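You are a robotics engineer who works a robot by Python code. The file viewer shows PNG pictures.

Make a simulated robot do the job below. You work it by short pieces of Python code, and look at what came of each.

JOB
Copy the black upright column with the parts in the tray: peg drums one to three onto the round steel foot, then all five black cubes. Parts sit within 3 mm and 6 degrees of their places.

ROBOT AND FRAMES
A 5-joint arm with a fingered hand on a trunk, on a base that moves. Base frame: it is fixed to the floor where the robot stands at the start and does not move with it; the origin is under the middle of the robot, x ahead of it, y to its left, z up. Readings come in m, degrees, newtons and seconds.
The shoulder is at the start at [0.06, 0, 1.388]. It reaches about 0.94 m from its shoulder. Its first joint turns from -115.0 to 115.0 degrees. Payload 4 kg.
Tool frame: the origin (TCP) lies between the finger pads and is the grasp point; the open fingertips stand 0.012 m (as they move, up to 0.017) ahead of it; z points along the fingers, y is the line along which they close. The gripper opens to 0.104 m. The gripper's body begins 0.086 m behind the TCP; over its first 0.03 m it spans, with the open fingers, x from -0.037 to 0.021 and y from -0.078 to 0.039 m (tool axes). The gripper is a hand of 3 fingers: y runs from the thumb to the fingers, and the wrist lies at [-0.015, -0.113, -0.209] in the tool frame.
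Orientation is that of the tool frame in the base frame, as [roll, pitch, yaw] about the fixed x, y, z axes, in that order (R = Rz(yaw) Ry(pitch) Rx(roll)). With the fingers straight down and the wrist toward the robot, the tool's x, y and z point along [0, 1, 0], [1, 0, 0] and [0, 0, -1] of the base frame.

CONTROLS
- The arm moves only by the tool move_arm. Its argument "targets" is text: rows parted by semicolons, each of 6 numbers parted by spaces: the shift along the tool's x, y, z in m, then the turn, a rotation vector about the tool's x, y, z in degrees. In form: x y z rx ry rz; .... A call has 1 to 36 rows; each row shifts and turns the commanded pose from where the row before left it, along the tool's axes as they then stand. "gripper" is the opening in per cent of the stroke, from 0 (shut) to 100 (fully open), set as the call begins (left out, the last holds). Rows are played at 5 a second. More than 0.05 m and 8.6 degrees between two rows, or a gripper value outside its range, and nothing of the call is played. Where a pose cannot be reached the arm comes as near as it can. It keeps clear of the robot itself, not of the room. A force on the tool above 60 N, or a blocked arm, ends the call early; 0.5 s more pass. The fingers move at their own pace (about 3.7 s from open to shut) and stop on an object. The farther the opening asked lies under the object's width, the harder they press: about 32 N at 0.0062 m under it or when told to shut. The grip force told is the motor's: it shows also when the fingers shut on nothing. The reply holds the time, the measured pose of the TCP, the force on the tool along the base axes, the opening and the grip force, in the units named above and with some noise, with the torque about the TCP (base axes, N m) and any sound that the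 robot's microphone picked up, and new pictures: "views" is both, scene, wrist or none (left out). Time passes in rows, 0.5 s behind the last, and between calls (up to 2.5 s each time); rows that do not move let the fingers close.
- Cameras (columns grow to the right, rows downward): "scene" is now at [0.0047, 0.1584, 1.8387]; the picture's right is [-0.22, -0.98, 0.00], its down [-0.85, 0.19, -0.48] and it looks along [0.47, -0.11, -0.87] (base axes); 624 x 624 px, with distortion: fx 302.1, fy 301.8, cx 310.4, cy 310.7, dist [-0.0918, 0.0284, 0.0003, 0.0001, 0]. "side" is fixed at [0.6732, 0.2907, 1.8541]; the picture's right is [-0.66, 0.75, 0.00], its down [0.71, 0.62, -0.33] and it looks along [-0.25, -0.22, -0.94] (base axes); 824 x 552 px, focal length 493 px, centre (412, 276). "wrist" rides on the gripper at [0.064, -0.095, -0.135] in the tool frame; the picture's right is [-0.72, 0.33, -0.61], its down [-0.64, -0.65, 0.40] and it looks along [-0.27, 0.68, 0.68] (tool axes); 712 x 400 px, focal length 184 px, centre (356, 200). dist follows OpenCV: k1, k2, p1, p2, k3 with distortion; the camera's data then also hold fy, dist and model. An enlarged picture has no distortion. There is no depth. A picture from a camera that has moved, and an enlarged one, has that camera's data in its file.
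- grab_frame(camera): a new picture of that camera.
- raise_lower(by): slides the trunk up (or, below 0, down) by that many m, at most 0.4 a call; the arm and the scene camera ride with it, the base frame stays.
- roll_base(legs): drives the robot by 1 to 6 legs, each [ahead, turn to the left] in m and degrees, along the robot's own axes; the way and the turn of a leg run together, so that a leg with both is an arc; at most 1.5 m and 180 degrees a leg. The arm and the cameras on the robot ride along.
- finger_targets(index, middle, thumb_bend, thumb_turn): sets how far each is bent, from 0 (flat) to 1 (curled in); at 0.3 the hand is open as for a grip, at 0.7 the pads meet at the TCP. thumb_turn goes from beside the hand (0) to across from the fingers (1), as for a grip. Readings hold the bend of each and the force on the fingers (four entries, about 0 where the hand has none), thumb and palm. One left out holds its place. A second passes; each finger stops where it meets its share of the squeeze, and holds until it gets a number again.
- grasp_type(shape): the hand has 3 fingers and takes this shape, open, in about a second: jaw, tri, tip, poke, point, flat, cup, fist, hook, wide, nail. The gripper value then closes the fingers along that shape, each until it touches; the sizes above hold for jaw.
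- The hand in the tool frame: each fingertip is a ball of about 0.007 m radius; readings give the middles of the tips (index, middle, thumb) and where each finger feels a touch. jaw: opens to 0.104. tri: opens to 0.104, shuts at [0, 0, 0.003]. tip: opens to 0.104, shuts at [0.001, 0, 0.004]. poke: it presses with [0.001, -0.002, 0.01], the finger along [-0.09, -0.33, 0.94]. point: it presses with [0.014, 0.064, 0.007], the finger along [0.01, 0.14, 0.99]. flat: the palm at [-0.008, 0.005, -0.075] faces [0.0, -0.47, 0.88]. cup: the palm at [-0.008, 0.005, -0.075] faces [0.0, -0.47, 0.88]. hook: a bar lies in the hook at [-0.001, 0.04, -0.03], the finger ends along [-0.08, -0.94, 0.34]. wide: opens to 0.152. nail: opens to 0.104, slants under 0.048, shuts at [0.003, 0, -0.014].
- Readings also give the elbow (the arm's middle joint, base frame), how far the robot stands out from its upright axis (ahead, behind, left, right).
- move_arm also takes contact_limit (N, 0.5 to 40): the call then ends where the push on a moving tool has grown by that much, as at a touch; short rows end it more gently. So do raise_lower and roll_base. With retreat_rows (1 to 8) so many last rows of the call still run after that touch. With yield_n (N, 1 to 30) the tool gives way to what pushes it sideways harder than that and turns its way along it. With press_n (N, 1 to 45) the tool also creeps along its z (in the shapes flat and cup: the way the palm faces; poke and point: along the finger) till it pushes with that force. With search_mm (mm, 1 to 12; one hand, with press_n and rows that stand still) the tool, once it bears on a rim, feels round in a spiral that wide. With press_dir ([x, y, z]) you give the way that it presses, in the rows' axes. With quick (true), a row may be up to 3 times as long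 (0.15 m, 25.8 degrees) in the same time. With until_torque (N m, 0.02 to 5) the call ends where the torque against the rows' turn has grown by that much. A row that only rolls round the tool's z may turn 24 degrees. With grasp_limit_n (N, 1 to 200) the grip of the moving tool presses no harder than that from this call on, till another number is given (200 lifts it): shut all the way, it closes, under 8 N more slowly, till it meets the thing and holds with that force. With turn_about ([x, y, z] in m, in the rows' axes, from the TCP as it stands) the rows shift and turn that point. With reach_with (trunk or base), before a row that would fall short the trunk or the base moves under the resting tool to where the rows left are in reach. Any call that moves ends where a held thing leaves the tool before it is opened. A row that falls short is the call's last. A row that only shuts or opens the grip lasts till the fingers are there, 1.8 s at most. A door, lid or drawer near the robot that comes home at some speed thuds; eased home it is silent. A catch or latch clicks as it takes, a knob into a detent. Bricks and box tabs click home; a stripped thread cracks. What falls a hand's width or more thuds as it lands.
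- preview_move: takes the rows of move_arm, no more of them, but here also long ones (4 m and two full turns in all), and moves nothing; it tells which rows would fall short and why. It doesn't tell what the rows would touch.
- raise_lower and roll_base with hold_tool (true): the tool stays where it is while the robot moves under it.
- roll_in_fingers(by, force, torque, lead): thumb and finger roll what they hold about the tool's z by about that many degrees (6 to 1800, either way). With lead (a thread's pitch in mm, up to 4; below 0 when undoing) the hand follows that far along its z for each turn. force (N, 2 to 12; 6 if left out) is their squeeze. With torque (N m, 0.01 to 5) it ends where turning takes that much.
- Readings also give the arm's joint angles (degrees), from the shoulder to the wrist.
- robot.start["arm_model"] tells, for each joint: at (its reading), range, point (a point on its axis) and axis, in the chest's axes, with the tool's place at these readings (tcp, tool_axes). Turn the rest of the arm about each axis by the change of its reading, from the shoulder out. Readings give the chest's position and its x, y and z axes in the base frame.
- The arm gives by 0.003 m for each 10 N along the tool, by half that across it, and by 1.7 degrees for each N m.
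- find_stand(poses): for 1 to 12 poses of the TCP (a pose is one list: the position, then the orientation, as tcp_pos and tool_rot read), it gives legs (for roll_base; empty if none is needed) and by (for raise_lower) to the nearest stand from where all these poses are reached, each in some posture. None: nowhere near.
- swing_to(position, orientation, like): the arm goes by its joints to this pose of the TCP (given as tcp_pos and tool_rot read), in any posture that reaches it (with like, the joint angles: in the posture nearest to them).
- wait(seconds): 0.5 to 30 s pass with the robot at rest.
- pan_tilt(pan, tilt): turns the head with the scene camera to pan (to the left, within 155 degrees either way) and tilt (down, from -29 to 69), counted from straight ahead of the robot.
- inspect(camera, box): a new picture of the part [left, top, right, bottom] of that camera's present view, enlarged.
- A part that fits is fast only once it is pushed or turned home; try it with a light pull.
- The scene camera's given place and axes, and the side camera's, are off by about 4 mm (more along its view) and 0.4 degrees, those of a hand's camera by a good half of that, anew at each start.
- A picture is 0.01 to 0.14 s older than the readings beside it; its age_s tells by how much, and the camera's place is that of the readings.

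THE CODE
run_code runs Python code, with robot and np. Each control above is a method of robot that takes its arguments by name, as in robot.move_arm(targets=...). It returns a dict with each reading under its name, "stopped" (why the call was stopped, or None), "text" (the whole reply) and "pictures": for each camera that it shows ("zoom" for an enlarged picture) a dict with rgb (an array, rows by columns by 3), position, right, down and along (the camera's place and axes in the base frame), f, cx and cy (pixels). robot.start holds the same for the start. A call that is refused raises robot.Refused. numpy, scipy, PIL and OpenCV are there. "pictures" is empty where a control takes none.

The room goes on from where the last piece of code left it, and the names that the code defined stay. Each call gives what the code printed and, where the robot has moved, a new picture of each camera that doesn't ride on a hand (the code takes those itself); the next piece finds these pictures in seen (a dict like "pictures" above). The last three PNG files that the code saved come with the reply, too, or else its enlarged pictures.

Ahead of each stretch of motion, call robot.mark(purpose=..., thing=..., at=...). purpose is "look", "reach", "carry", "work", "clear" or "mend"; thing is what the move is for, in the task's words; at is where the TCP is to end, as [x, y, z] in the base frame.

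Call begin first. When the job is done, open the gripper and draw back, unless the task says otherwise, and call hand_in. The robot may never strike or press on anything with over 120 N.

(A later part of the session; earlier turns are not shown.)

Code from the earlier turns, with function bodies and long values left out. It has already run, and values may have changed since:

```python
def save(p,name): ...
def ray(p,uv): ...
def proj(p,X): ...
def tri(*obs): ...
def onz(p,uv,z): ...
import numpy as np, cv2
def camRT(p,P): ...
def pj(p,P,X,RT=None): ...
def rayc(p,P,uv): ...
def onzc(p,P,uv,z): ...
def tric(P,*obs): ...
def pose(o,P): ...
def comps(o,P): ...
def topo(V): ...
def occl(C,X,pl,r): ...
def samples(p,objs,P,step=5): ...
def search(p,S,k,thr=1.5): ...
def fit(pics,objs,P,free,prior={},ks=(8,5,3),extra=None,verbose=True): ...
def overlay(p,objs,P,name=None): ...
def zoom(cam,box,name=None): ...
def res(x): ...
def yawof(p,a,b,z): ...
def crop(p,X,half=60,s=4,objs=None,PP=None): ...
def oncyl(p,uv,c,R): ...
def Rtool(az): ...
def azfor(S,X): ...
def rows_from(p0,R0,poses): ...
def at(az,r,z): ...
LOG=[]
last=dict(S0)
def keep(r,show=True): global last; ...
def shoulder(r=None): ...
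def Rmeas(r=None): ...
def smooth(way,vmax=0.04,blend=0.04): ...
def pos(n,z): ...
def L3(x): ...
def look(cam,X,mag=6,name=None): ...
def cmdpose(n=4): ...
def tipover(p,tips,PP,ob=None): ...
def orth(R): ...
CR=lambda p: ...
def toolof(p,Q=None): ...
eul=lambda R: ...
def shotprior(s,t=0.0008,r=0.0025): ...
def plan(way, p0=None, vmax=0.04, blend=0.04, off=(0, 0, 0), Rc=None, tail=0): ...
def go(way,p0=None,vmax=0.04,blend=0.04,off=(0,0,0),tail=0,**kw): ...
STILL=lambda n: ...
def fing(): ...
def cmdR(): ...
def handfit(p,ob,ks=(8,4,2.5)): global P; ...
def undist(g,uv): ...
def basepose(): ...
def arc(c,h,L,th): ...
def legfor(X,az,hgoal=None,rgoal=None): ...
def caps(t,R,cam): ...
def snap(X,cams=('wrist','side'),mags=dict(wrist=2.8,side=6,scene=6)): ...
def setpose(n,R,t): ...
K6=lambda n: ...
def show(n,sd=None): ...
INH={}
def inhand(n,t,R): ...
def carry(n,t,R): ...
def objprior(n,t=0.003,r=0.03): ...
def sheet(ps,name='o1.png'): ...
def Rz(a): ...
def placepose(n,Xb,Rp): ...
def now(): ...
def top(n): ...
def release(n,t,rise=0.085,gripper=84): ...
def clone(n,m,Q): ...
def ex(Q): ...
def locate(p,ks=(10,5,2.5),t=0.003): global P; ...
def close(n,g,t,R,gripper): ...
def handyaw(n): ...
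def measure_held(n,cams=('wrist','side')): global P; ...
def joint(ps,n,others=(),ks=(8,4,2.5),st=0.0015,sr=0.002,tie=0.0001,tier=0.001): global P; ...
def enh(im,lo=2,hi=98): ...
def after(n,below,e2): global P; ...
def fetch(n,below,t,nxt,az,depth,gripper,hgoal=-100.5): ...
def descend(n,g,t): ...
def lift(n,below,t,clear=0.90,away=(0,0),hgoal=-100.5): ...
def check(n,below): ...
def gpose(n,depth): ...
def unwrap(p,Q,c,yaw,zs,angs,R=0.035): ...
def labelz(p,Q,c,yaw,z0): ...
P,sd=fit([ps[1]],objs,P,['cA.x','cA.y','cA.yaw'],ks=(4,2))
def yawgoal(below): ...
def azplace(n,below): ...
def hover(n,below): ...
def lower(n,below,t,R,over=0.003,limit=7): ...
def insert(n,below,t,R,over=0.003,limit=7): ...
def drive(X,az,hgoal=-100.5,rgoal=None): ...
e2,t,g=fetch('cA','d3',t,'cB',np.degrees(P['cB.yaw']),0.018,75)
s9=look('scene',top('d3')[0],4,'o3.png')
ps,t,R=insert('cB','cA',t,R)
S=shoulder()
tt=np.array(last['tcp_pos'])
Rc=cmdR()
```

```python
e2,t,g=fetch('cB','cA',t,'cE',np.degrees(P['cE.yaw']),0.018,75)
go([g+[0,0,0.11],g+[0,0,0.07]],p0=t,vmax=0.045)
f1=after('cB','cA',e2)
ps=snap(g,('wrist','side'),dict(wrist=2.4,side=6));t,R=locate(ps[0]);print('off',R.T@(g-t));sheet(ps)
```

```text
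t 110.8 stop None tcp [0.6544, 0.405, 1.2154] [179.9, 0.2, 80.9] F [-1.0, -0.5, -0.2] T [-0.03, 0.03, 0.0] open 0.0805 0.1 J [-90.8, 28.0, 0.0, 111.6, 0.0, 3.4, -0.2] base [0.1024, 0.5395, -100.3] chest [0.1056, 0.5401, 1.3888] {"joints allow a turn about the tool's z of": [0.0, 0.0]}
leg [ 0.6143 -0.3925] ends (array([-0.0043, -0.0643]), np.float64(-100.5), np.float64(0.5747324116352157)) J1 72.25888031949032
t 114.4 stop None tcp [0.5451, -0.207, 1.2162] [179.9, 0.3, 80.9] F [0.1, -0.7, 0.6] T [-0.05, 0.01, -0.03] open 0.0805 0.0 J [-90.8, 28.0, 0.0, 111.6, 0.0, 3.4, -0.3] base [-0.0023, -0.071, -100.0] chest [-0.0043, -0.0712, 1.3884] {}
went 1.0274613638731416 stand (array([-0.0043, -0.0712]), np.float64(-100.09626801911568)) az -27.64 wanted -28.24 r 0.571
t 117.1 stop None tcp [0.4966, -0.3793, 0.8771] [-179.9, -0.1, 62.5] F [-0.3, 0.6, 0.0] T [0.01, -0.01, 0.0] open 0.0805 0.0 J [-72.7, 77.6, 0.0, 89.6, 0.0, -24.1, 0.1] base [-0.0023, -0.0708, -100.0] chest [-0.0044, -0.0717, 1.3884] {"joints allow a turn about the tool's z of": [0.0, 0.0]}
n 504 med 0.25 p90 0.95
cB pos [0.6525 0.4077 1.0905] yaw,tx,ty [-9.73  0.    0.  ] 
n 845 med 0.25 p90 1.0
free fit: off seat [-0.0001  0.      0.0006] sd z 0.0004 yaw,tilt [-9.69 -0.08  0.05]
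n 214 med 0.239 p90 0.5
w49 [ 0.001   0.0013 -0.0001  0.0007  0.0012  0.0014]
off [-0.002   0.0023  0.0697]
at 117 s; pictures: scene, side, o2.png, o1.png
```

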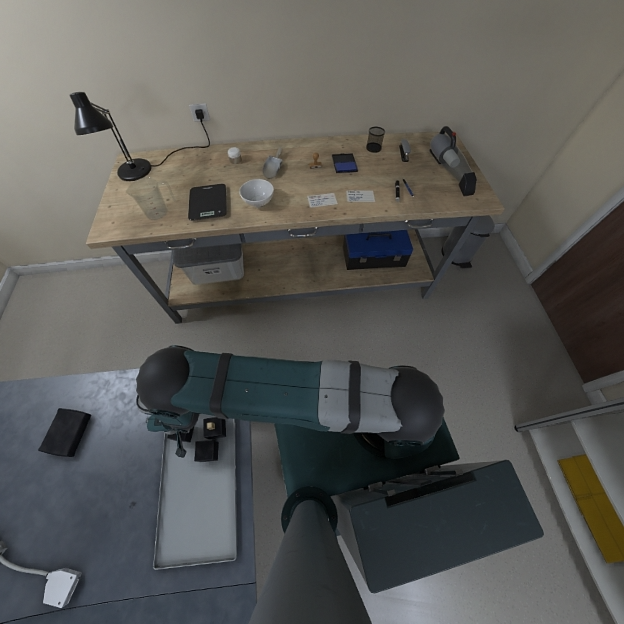

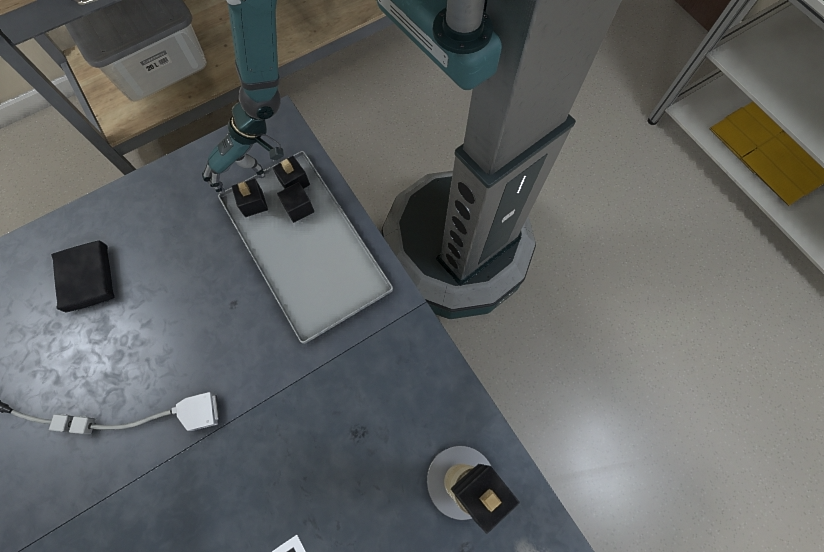

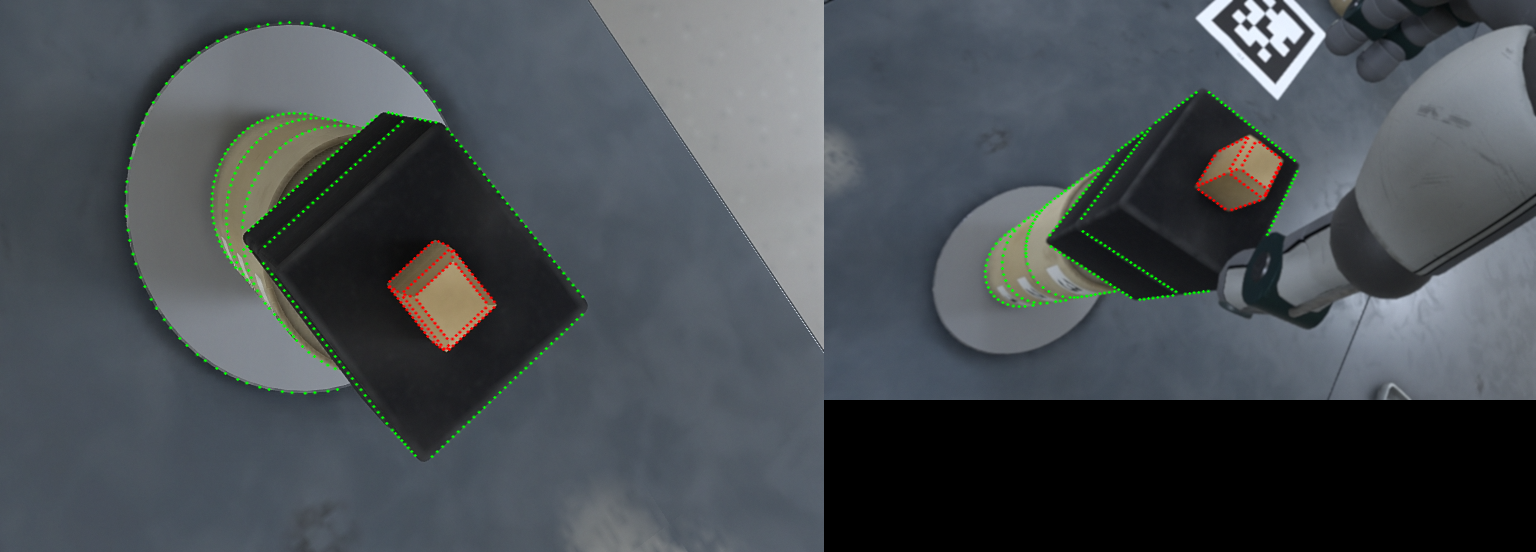

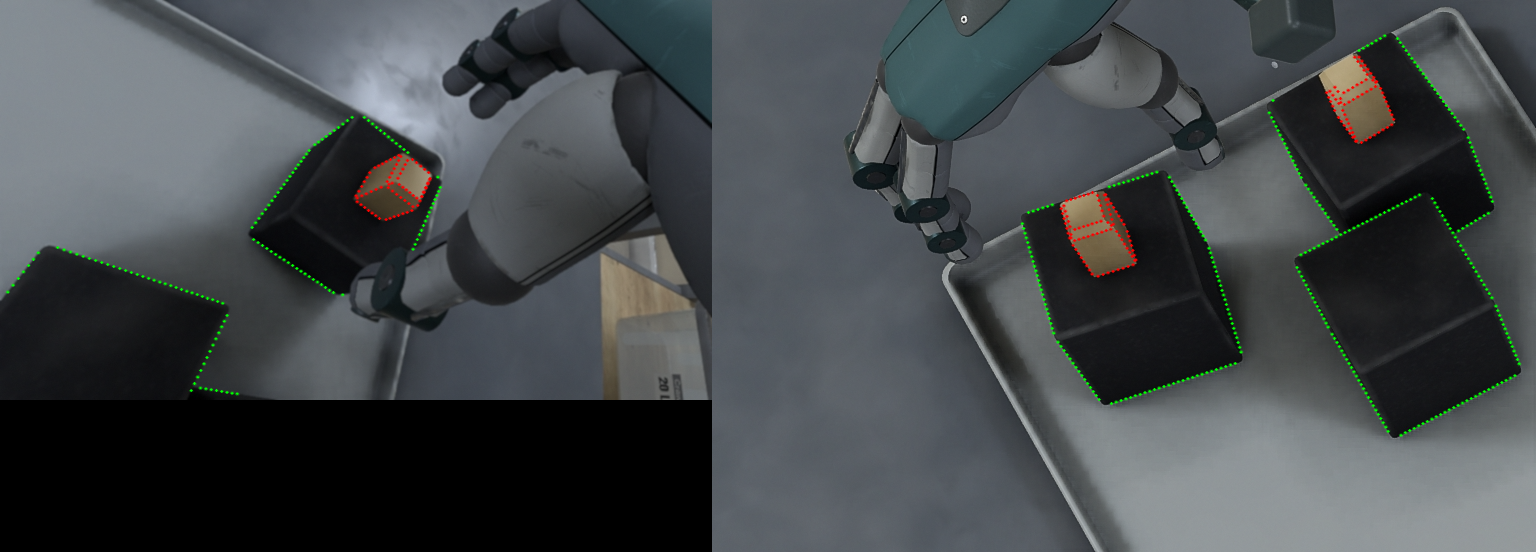

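```python
def bring(n,below,g,t,away=(0,0)):
    t,R=descend(n,g,t)
    t,R=close(n,g,t,R,40)
    assert last['finger_force']>12 and last['opening']>0.048
    lift(n,below,t,clear=0.87,away=away)
    ps,t,R=measure_held(n);sheet(ps,'o3.png')
    assert P[n+'.z']>top(below)[0][2]+0.05 and abs(handyaw(n))<3 and INH[n][0][2,2]<-0.999
    drive(top(below)[0],azplace(n,below))
    return hover(n,below)
ps,t,R=bring('cE','cB',g,t)
```

```text
t 118.6 stop None tcp [0.5004, -0.3821, 0.8075] [-179.8, 0.0, 62.5] F [1.2, -0.2, -0.6] T [0.0, -0.02, -0.01] open 0.0805 0.1 J [-72.6, 89.8, 0.0, 76.4, 0.0, -23.0, 0.1] base [-0.0023, -0.0708, -100.0] chest [-0.0035, -0.0733, 1.3885] {"joints allow a turn about the tool's z of": [0.0, 0.0]}
n 153 med 0.213 p90 0.47
w50 [ 0.0007  0.001   0.001   0.0025 -0.0001  0.0009]
off [-0.0007 -0.0037 -0.0002]
t 119.9 stop None tcp [0.4971, -0.3822, 0.8069] [-179.9, 0.0, 62.5] F [0.4, -0.7, -0.1] T [0.02, -0.01, 0.02] open 0.052 19.1 J [-72.5, 89.5, 0.0, 77.3, 0.0, -23.7, 0.0] base [-0.0023, -0.0708, -100.0] chest [-0.0034, -0.0733, 1.3885] {'mean force': [-0.02, -0.29, 0.16], 'touch': [[0.0063, 0.0281, 0.0046], [-0.0102, 0.0277, 0.0034], [-0.0008, -0.0311, 0.0037]], "joints allow a turn about the tool's z of": [0.0, 0.0]}
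tips [[0.0062, 0.0332, 0.0038], [-0.0114, 0.0326, 0.004], [0.0003, -0.0354, 0.0033]] ff [11.9, 7.0, 0.0, 0.0, 18.8, 0.0] bend [0.5, 0.5, 0.5, 1.0]
n 149 med 0.273 p90 1.13
w51 [-0.0003  0.0023  0.0019 -0.0004  0.0003  0.003 ]
in hand: bottom [-0.0012  0.0001  0.0438] axis [-0.0007 -0.0028 -1.    ] yaw -0.83
leg [-0.617  -0.3981] ends (array([0.1069, 0.5337]), np.float64(-100.5), np.float64(0.5605726996171156)) J1 91.99713892439145
carry pose [ 0.5431 -0.1955  1.2565]
t 123.3 stop None tcp [0.5378, -0.1985, 1.2542] [-179.7, -0.1, 81.5] F [0.6, 0.5, -0.8] T [0.0, 0.03, -0.02] open 0.0514 19.8 J [-91.6, 22.5, 0.0, 112.3, 0.0, 8.5, 0.1] base [-0.0023, -0.0708, -100.0] chest [-0.0035, -0.0732, 1.3885] {'touch': [[0.0055, 0.0278, 0.0039], [-0.011, 0.0275, 0.0035], [-0.0006, -0.0306, 0.0029]], "joints allow a turn about the tool's z of": [0.0, 0.0]}
tips [[0.0062, 0.0332, 0.0038], [-0.0114, 0.0326, 0.004], [0.0003, -0.0354, 0.0033]] ff [12.0, 7.3, 0.0, 0.0, 19.3, 0.0] bend [0.5, 0.5, 0.51, 1.0]
n 471 med 0.117 p90 0.51
cE pos [ 0.5363 -0.1966  1.2144] yaw,tx,ty [-9.08  0.31  0.02] ('sd', array([0.0001, 0.0003, 0.0005, 0.0016, 0.0013, 0.0008]))
in hand: bottom [-0.0004 -0.0018  0.0417] axis [-0.0025 -0.0042 -1.    ] yaw -0.51
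leg [-0.6214 -0.3981] ends (array([0.1076, 0.5382]), np.float64(-100.5), np.float64(0.5604369783686831)) J1 91.5361644533811
t 126.8 stop None tcp [0.6428, 0.3954, 1.2537] [-179.7, -0.1, 81.2] F [0.4, 0.1, -0.1] T [0.01, 0.02, 0.0] open 0.0514 20.4 J [-91.6, 22.5, 0.0, 112.2, 0.0, 8.5, 0.1] base [0.1023, 0.524, -100.3] chest [0.1018, 0.5231, 1.3874] {'touch': [[0.006, 0.0284, 0.0039], [-0.0113, 0.0279, 0.0042], [0.0005, -0.0308, 0.0033]]}
went 0.9902306390414637 stand (array([0.1018, 0.5231]), np.float64(-100.28844710834574)) az -7.36 wanted -8.96 r 0.564
wanted [ 0.24 -0.14  1.47] left over [ 0.   -0.79  0.6 ]
t 128.1 stop None tcp [0.653, 0.4071, 1.2322] [-179.8, -0.7, 81.8] F [-0.3, -0.1, -0.9] T [-0.04, -0.04, 0.01] open 0.0514 20.1 J [-93.0, 26.0, 0.0, 111.0, 0.0, 6.3, 1.0] base [0.1023, 0.5238, -100.3] chest [0.1032, 0.5226, 1.3893] {'touch': [[0.0064, 0.0275, 0.0041], [-0.011, 0.0278, 0.0041], [0.0003, -0.0306, 0.0031]], "joints allow a turn about the tool's z of": [0.0, 0.0]}
cE pos [0.6514 0.4088 1.1926] yaw,tx,ty [-8.62  0.78  0.06] 
n 324 med 0.303 p90 0.82
cE pos [0.6522 0.4099 1.1929] yaw,tx,ty [-8.78  0.78  0.19] ('sd', array([0.0003, 0.0002, 0.0008, 0.0039, 0.0023, 0.0039]))
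w54 [ 0.001   0.0011  0.0003 -0.0009  0.001   0.001 ]
to go [ 0.0004 -0.0022 -0.0423] yaw diff 0.95
n 614 med 0.296 p90 0.91
cE pos [0.6523 0.4097 1.1925] yaw,tx,ty [-8.73  0.79  0.14] ('sd', array([0.0001, 0.0001, 0.0005, 0.0025, 0.0023, 0.0033]))
w54 [ 0.0011  0.0009 -0.0001 -0.0006  0.0011  0.0011]
to go [ 0.0002 -0.002  -0.0418] yaw diff 1.0
in hand: bottom [-0.0003 -0.0019  0.0417] axis [-0.0033 -0.0038 -1.    ] yaw -0.68
at 128 s; pictures: scene, side, o3.png, o1.png, o2.png
```

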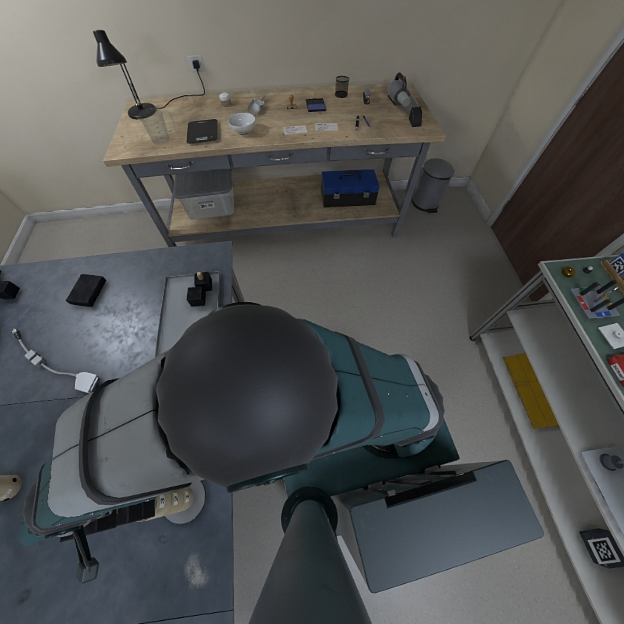

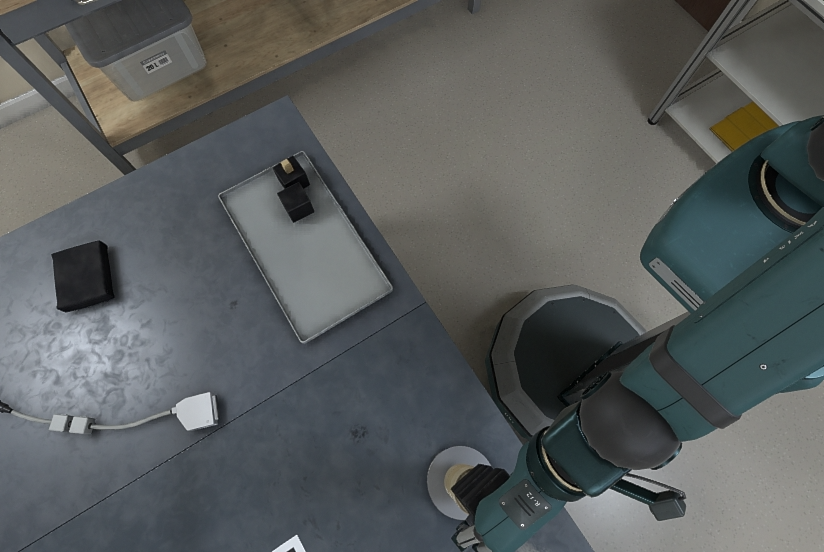

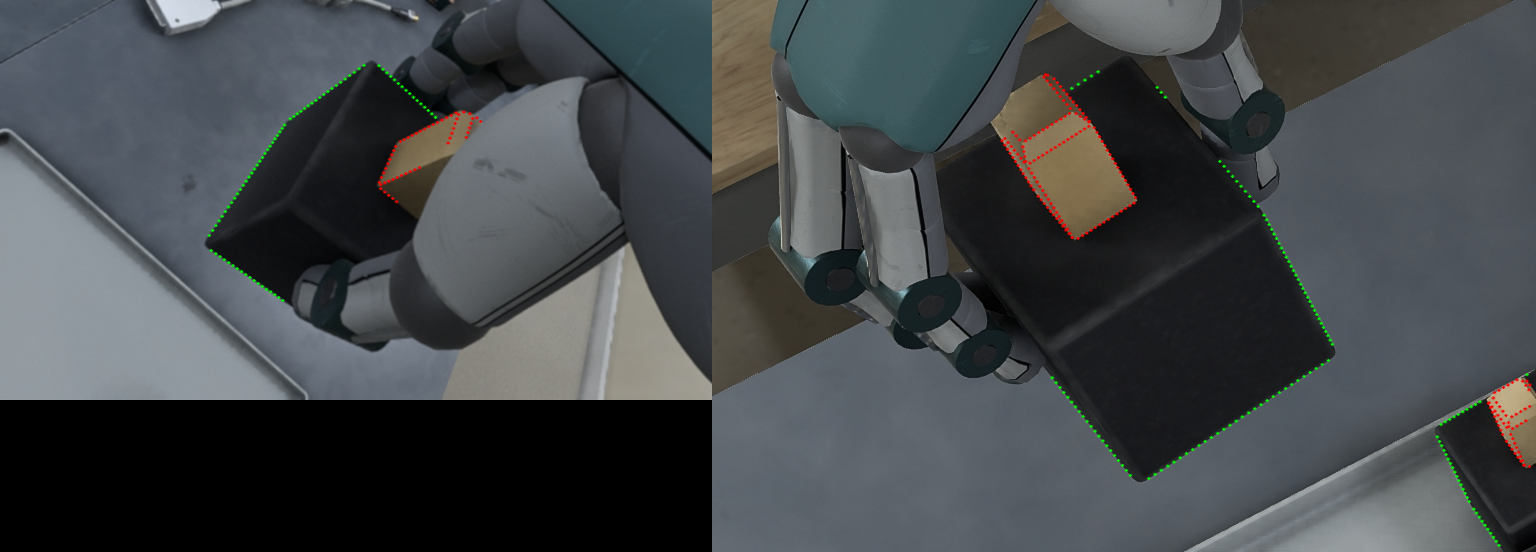

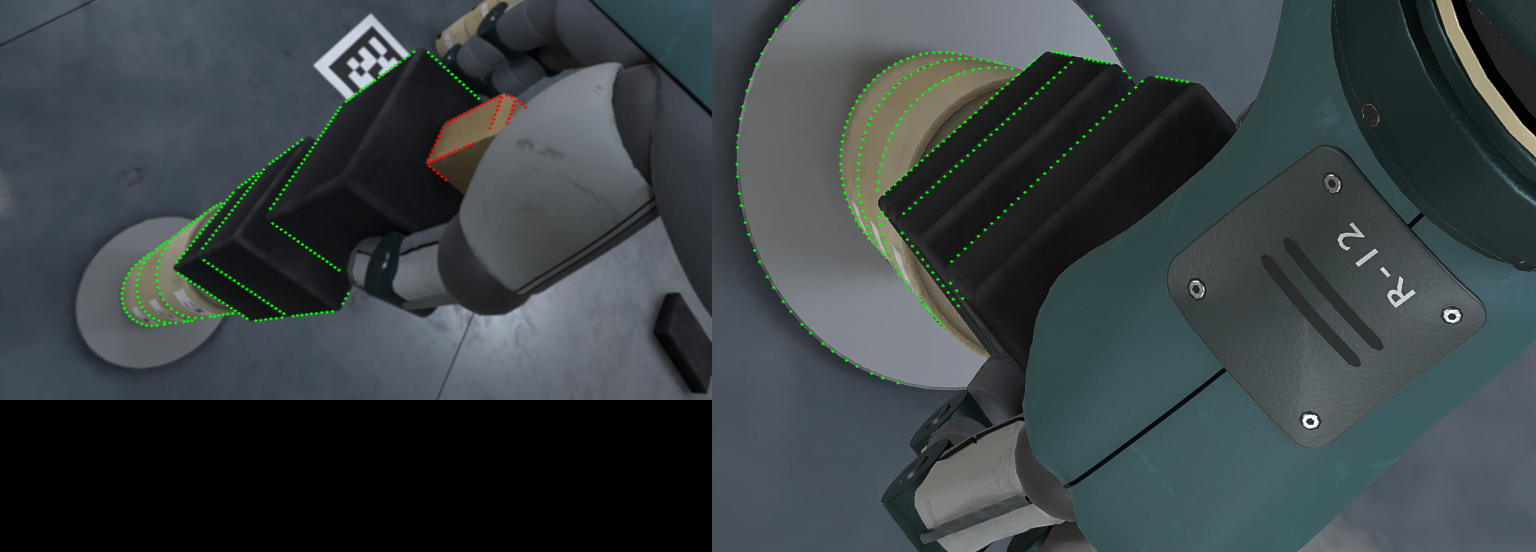

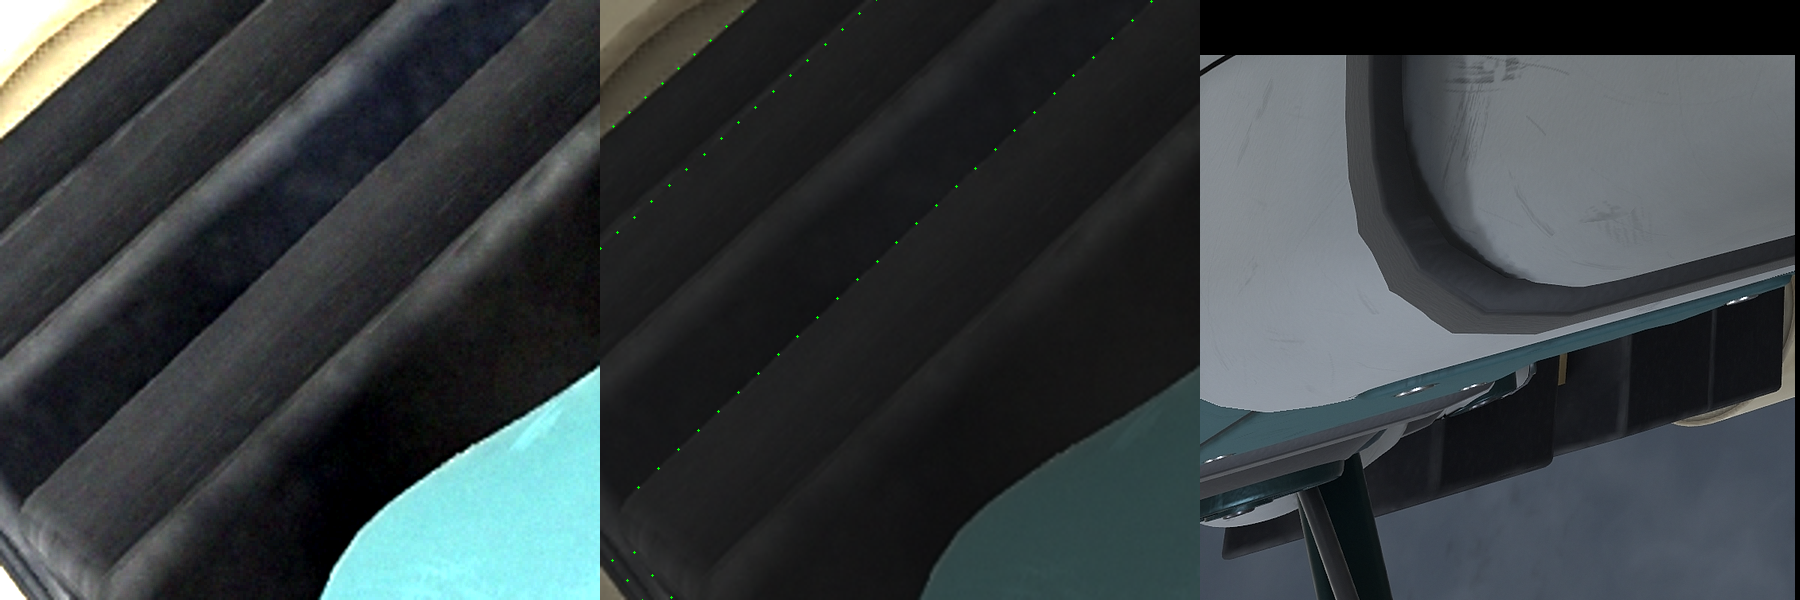

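```python
ps,t,R=insert('cE','cB',t,R)
```

```text
turn [-0. -0. -0.] left [-0.25 -0.76  0.41] shift [ 0.0002 -0.002  -0.0418]
t 130.5 stop None tcp [0.6552, 0.4064, 1.1919] [-179.9, -0.5, 81.9] F [0.3, -0.2, 4.3] T [-0.01, -0.01, 0.01] open 0.0514 20.5 J [-92.8, 31.0, 0.0, 111.5, 0.0, 0.6, 0.9] base [0.1023, 0.5238, -100.3] chest [0.1029, 0.5227, 1.3894] {'touch': [[0.0054, 0.0284, 0.0036], [-0.0109, 0.0279, 0.0046], [-0.0002, -0.0313, 0.0028]], "joints allow a turn about the tool's z of": [0.0, 0.0]}
tips [[0.0062, 0.0332, 0.0038], [-0.0114, 0.0326, 0.004], [0.0003, -0.0354, 0.0033]] ff [12.0, 7.6, 0.0, 0.0, 19.6, 0.0] bend [0.5, 0.5, 0.51, 1.0]
hand above seat by 0.0009 -0.0005
n 609 med 0.408 p90 1.03
cE pos [0.653  0.4074 1.1484] yaw,tx,ty [-8.94  0.81  0.27] ('sd', array([0.0001, 0.0001, 0.0005, 0.0025, 0.0029, 0.0032]))
w55 [-0.0003  0.0003 -0.0023  0.0023  0.0016  0.0003]
in hand: bottom [-0.0004 -0.0018  0.0422] axis [-0.002   0.0021 -1.    ] yaw -0.81
to go [-0.0005  0.0003  0.0022]
at 131 s; pictures: scene, side, o1.png, o2.png
```

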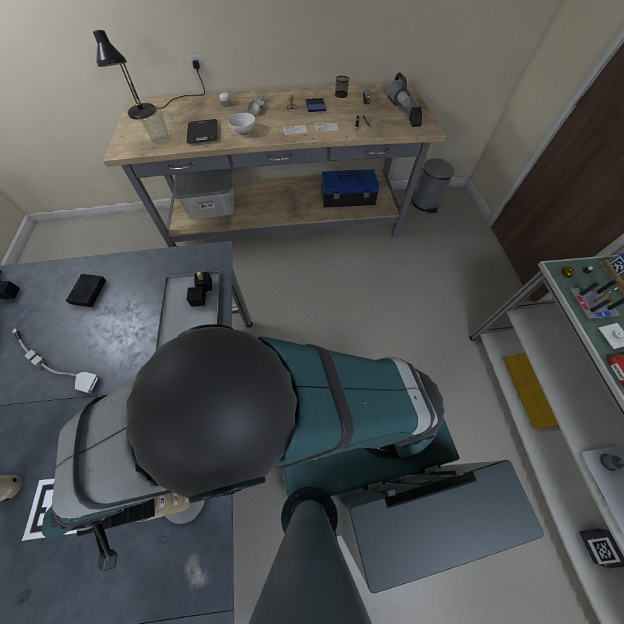

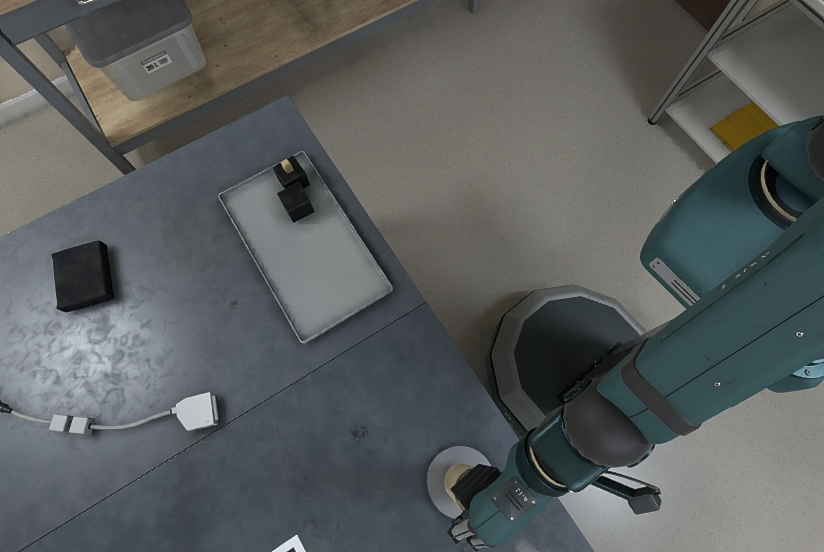

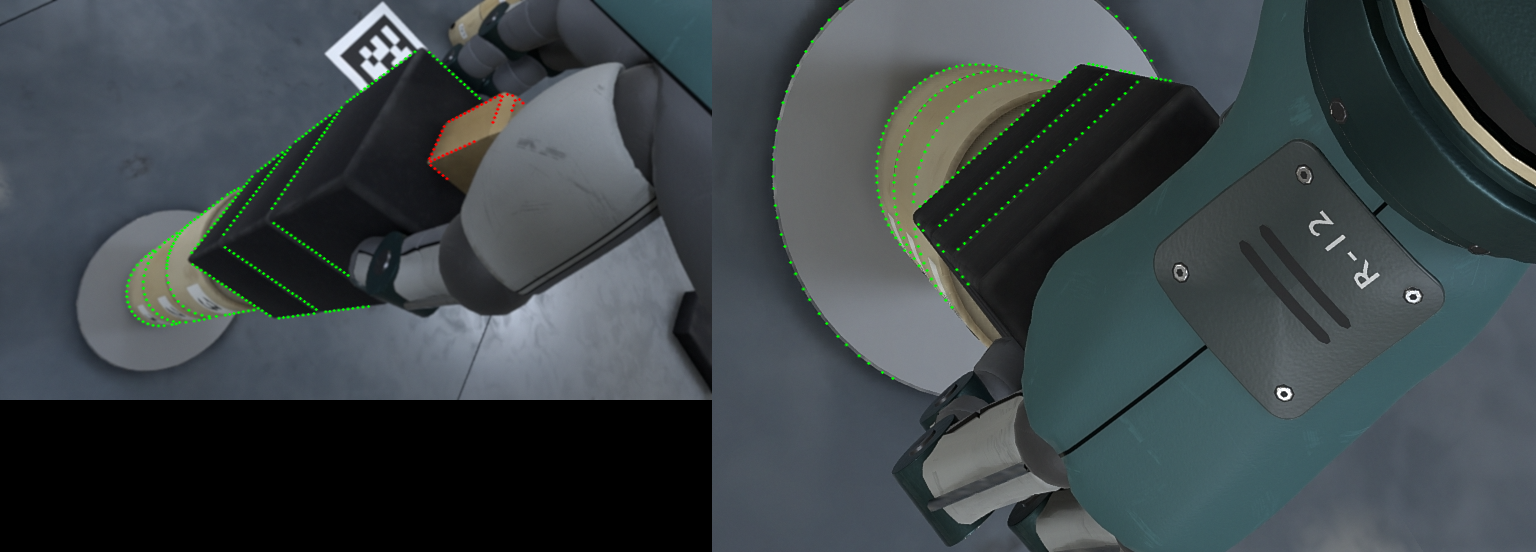

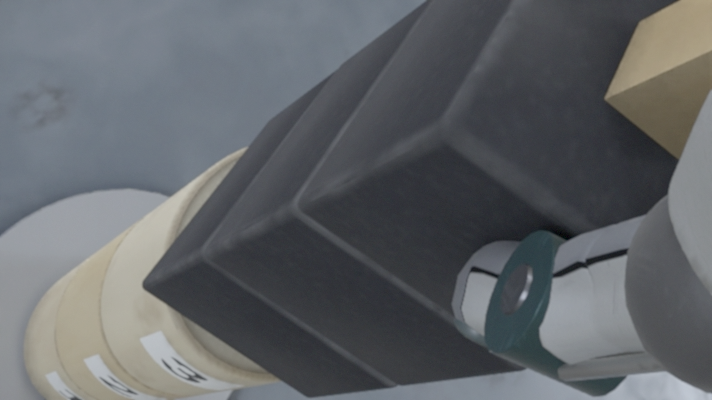

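```python
e2,t,g=fetch('cE','cB',t,'cD',np.degrees(P['cD.yaw']),0.018,75)
go([g+[0,0,0.11],g+[0,0,0.07]],p0=t,vmax=0.045)
f1=after('cE','cB',e2)
ps=snap(g,('wrist','side'),dict(wrist=2.4,side=6));t,R=locate(ps[0]);print('off',R.T@(g-t));sheet(ps)
```

```text
t 133.8 stop None tcp [0.6535, 0.4069, 1.274] [-179.8, -0.6, 81.9] F [-0.2, -0.3, 0.0] T [-0.01, 0.02, 0.01] open 0.0787 0.1 J [-92.9, 21.7, 0.0, 109.5, 0.0, 11.9, 0.9] base [0.1023, 0.5238, -100.3] chest [0.1032, 0.5226, 1.3893] {"joints allow a turn about the tool's z of": [0.0, 0.0]}
leg [ 0.7383 -0.2239] ends (array([-0.0299, -0.2036]), np.float64(-100.5), np.float64(0.43949774675165704)) J1 87.05374181095051
t 137.9 stop None tcp [0.517, -0.3235, 1.2743] [-179.7, -0.5, 81.3] F [0.8, 0.3, -0.4] T [0.02, -0.02, 0.0] open 0.0787 0.1 J [-92.9, 21.8, 0.0, 109.5, 0.0, 11.9, 0.9] base [-0.0311, -0.2022, -100.9] chest [-0.0326, -0.2015, 1.3878] {}
went 1.014073137314827 stand (array([-0.0326, -0.2015]), np.float64(-100.8357558327269)) az -13.63 wanted -13.45 r 0.443
t 140.7 stop None tcp [0.3867, -0.3478, 0.8802] [180.0, -0.1, 76.8] F [0.0, -0.3, -0.7] T [0.0, 0.01, 0.0] open 0.0787 0.1 J [-87.6, 74.1, 0.0, 113.7, 0.0, -44.8, 0.1] base [-0.0311, -0.2021, -100.9] chest [-0.0327, -0.202, 1.3878] {"joints allow a turn about the tool's z of": [0.0, 0.0]}
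n 563 med 0.274 p90 1.23
cE pos [0.6531 0.4082 1.1507] yaw,tx,ty [-9.34  0.    0.  ] 
n 936 med 0.303 p90 1.25
free fit: off seat [ 0.0005 -0.      0.0017] sd z 0.0004 yaw,tilt [-9.28 -0.08  0.1 ]
n 251 med 0.241 p90 0.53
w58 [ 0.001   0.0006 -0.      0.0005  0.0016 -0.0002]
off [-0.002   0.0027  0.0722]
at 141 s; pictures: scene, side, o2.png, o1.png
```

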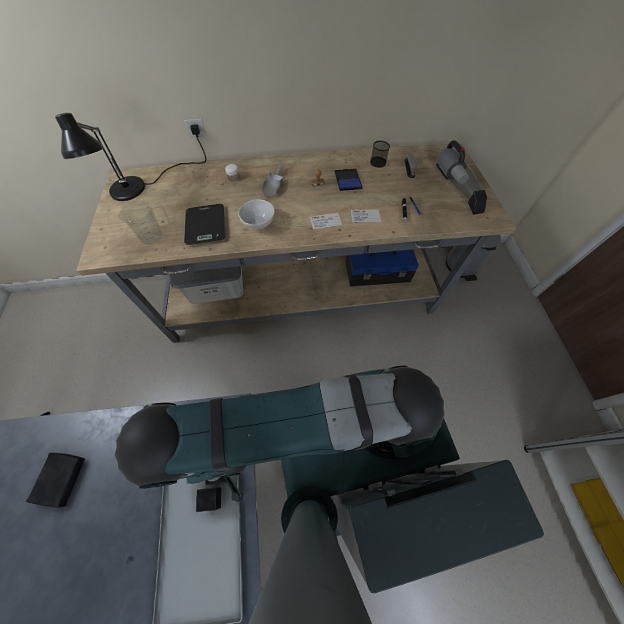

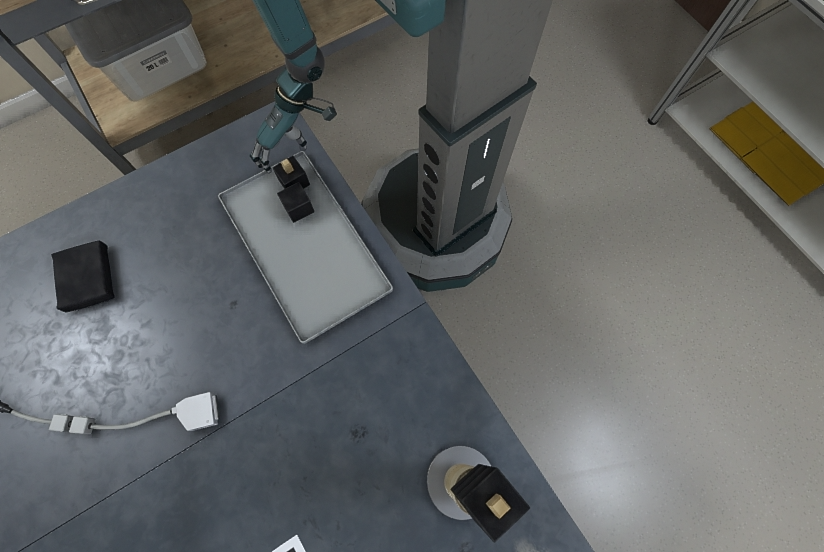

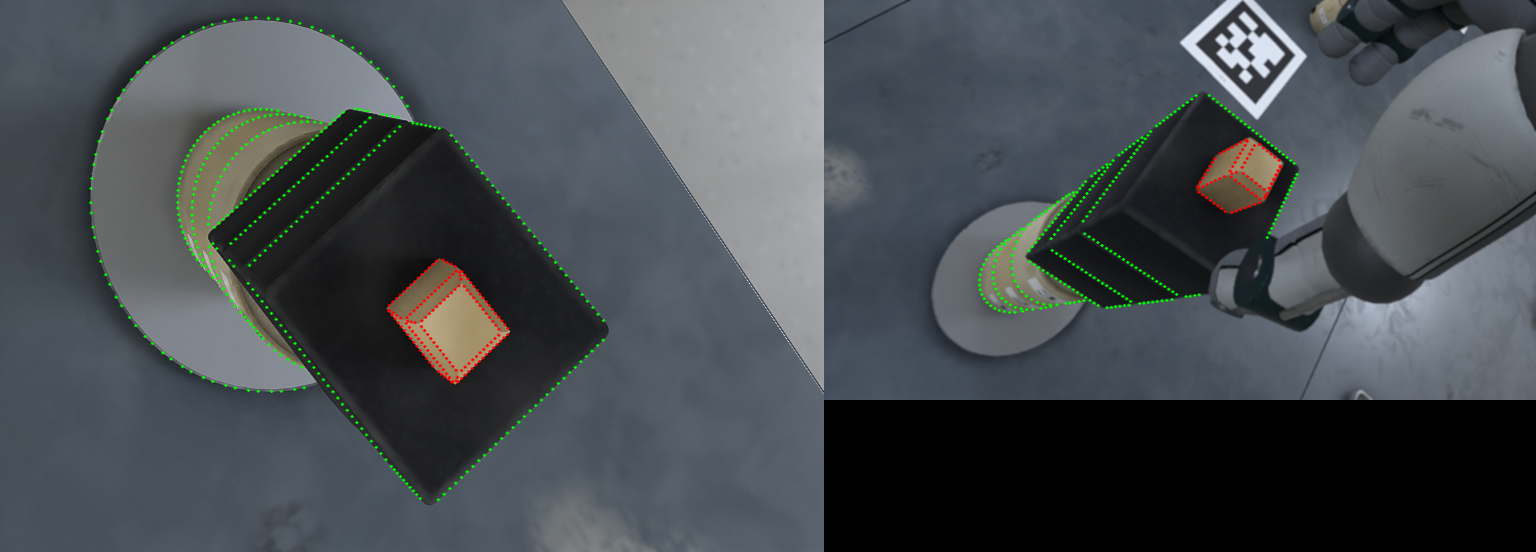

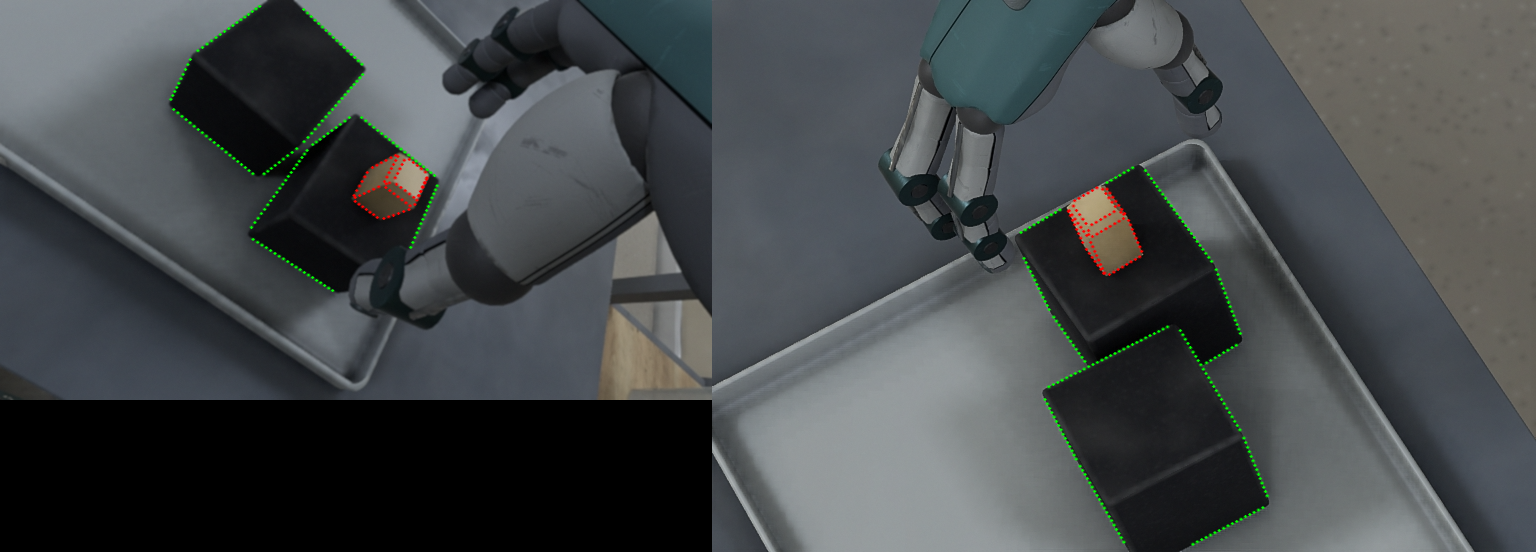

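```python
P['cE.z']+=0.0005
t=0.5*(t+g+[0,0,0.07])
ps,t,R=bring('cD','cE',g,t,away=(0,-0.003))
```

```text
t 142.3 stop None tcp [0.3917, -0.3488, 0.8054] [180.0, 0.0, 76.7] F [-0.4, 0.5, -0.1] T [0.01, 0.0, 0.0] open 0.0787 0.0 J [-87.5, 86.6, 0.0, 101.2, 0.0, -44.7, 0.0] base [-0.0311, -0.2021, -100.9] chest [-0.0326, -0.202, 1.3878] {"joints allow a turn about the tool's z of": [0.0, 0.0]}
n 218 med 0.272 p90 0.77
w59 [0.0007 0.0016 0.0002 0.0002 0.0025 0.0017]
off [-0.0005 -0.0022 -0.0021]
t 143.6 stop None tcp [0.3887, -0.3509, 0.8071] [-180.0, 0.1, 76.6] F [-0.8, -0.1, 0.5] T [0.01, -0.05, -0.01] open 0.0529 20.1 J [-87.3, 86.3, 0.0, 101.7, 0.0, -45.1, -0.1] base [-0.0311, -0.2021, -100.9] chest [-0.0326, -0.202, 1.3878] {'mean force': [-0.22, -0.08, 0.07], 'touch': [[0.0054, 0.0285, 0.004], [-0.0117, 0.0292, 0.0047], [-0.0003, -0.0302, 0.0033]], "joints allow a turn about the tool's z of": [0.0, 0.0]}
tips [[0.0061, 0.0334, 0.0038], [-0.011, 0.0346, 0.0042], [0.0005, -0.0353, 0.0029]] ff [12.2, 7.0, 0.0, 0.0, 19.1, 0.1] bend [0.5, 0.5, 0.49, 1.0]
n 220 med 0.495 p90 2.06
w60 [ 0.0023  0.001  -0.0009 -0.0002  0.0031  0.0028]
in hand: bottom [ 0.0002 -0.001   0.0408] axis [-0.0026 -0.0052 -1.    ] yaw -0.17
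leg [-0.7557  0.3301] ends (array([0.1073, 0.5407]), np.float64(-100.5), np.float64(0.5615954971027141)) J1 91.346940833498
carry pose [ 0.5125 -0.3376  1.3142]
t 147.0 stop None tcp [0.5092, -0.3402, 1.3112] [-179.9, -0.1, 80.1] F [-0.2, -0.5, -0.1] T [0.01, 0.04, -0.01] open 0.0516 19.6 J [-91.2, 17.1, 0.0, 109.3, 0.0, 16.6, 0.2] base [-0.0311, -0.2021, -100.9] chest [-0.0321, -0.2034, 1.3882] {'touch': [[0.0062, 0.0292, 0.0044], [-0.0109, 0.0285, 0.0041], [0.0006, -0.0308, 0.0024]], "joints allow a turn about the tool's z of": [0.0, 0.0]}
tips [[0.0061, 0.0334, 0.0038], [-0.0109, 0.0329, 0.0037], [0.0005, -0.0353, 0.0029]] ff [12.2, 7.1, 0.0, 0.1, 19.5, 0.1] bend [0.5, 0.5, 0.5, 1.0]
n 471 med 0.197 p90 0.54
cD pos [ 0.5076 -0.3384  1.2722] yaw,tx,ty [-9.93 -0.25 -0.34] ('sd', array([0.0001, 0.0003, 0.0003, 0.0013, 0.0011, 0.0006]))
in hand: bottom [-0.0005 -0.0012  0.0411] axis [ 0.0049 -0.0089 -0.9999] yaw -0.2
leg [-0.7511  0.3301] ends (array([0.1069, 0.5347]), np.float64(-100.5), np.float64(0.5612017939315393)) J1 91.95242568263907
t 151.3 stop None tcp [0.6473, 0.369, 1.3113] [180.0, -0.1, 79.7] F [-0.9, 0.6, 1.5] T [-0.01, 0.0, -0.02] open 0.0516 19.6 J [-91.2, 17.2, 0.0, 109.3, 0.0, 16.5, 0.2] base [0.1085, 0.5129, -101.3] chest [0.1084, 0.5108, 1.387] {'touch': [[0.0064, 0.0293, 0.0038], [-0.0107, 0.0286, 0.0046], [0.0004, -0.0309, 0.0036]]}
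went 0.9848310813136888 stand (array([0.1084, 0.5108]), np.float64(-101.3964530692057)) az -6.14 wanted -8.55 r 0.558
wanted [0.5 0.3 2.8] left over [ 0.   -1.16  0.87]
t 152.6 stop None tcp [0.6546, 0.4065, 1.2953] [-179.6, -1.3, 81.8] F [0.1, 1.2, -1.0] T [0.01, 0.0, 0.01] open 0.0516 19.7 J [-95.1, 19.2, 0.0, 109.5, 0.0, 14.7, 2.2] base [0.1085, 0.5128, -101.3] chest [0.1075, 0.5116, 1.3875] {'touch': [[0.0058, 0.029, 0.0046], [-0.0107, 0.0287, 0.0041], [0.001, -0.0311, 0.0027]], "joints allow a turn about the tool's z of": [0.0, 0.0]}
cD pos [0.6536 0.4069 1.2549] yaw,tx,ty [-8.31  0.99 -0.18] 
n 356 med 0.322 p90 0.96
cD pos [0.6533 0.4088 1.2567] yaw,tx,ty [-8.35  1.06  0.12] ('sd', array([0.0003, 0.0003, 0.0011, 0.0041, 0.0023, 0.0037]))
w63 [0.0006 0.0017 0.0021 0.001  0.0035 0.0002]
to go [-0.0002 -0.0007 -0.0454] yaw diff 1.0
n 677 med 0.35 p90 1.16
cD pos [0.6531 0.4086 1.2541] yaw,tx,ty [-8.39  1.05  0.09] ('sd', array([0.0001, 0.0001, 0.0005, 0.0029, 0.0023, 0.0033]))
w63 [ 0.0001  0.0014 -0.0007  0.0012  0.002   0.0002]
to go [-0.     -0.0004 -0.0428] yaw diff 0.95
in hand: bottom [-0.0005 -0.0015  0.0409] axis [ 0.0055 -0.0063 -1.    ] yaw -0.29
at 153 s; pictures: scene, side, o3.png, o1.png, o2.png
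```

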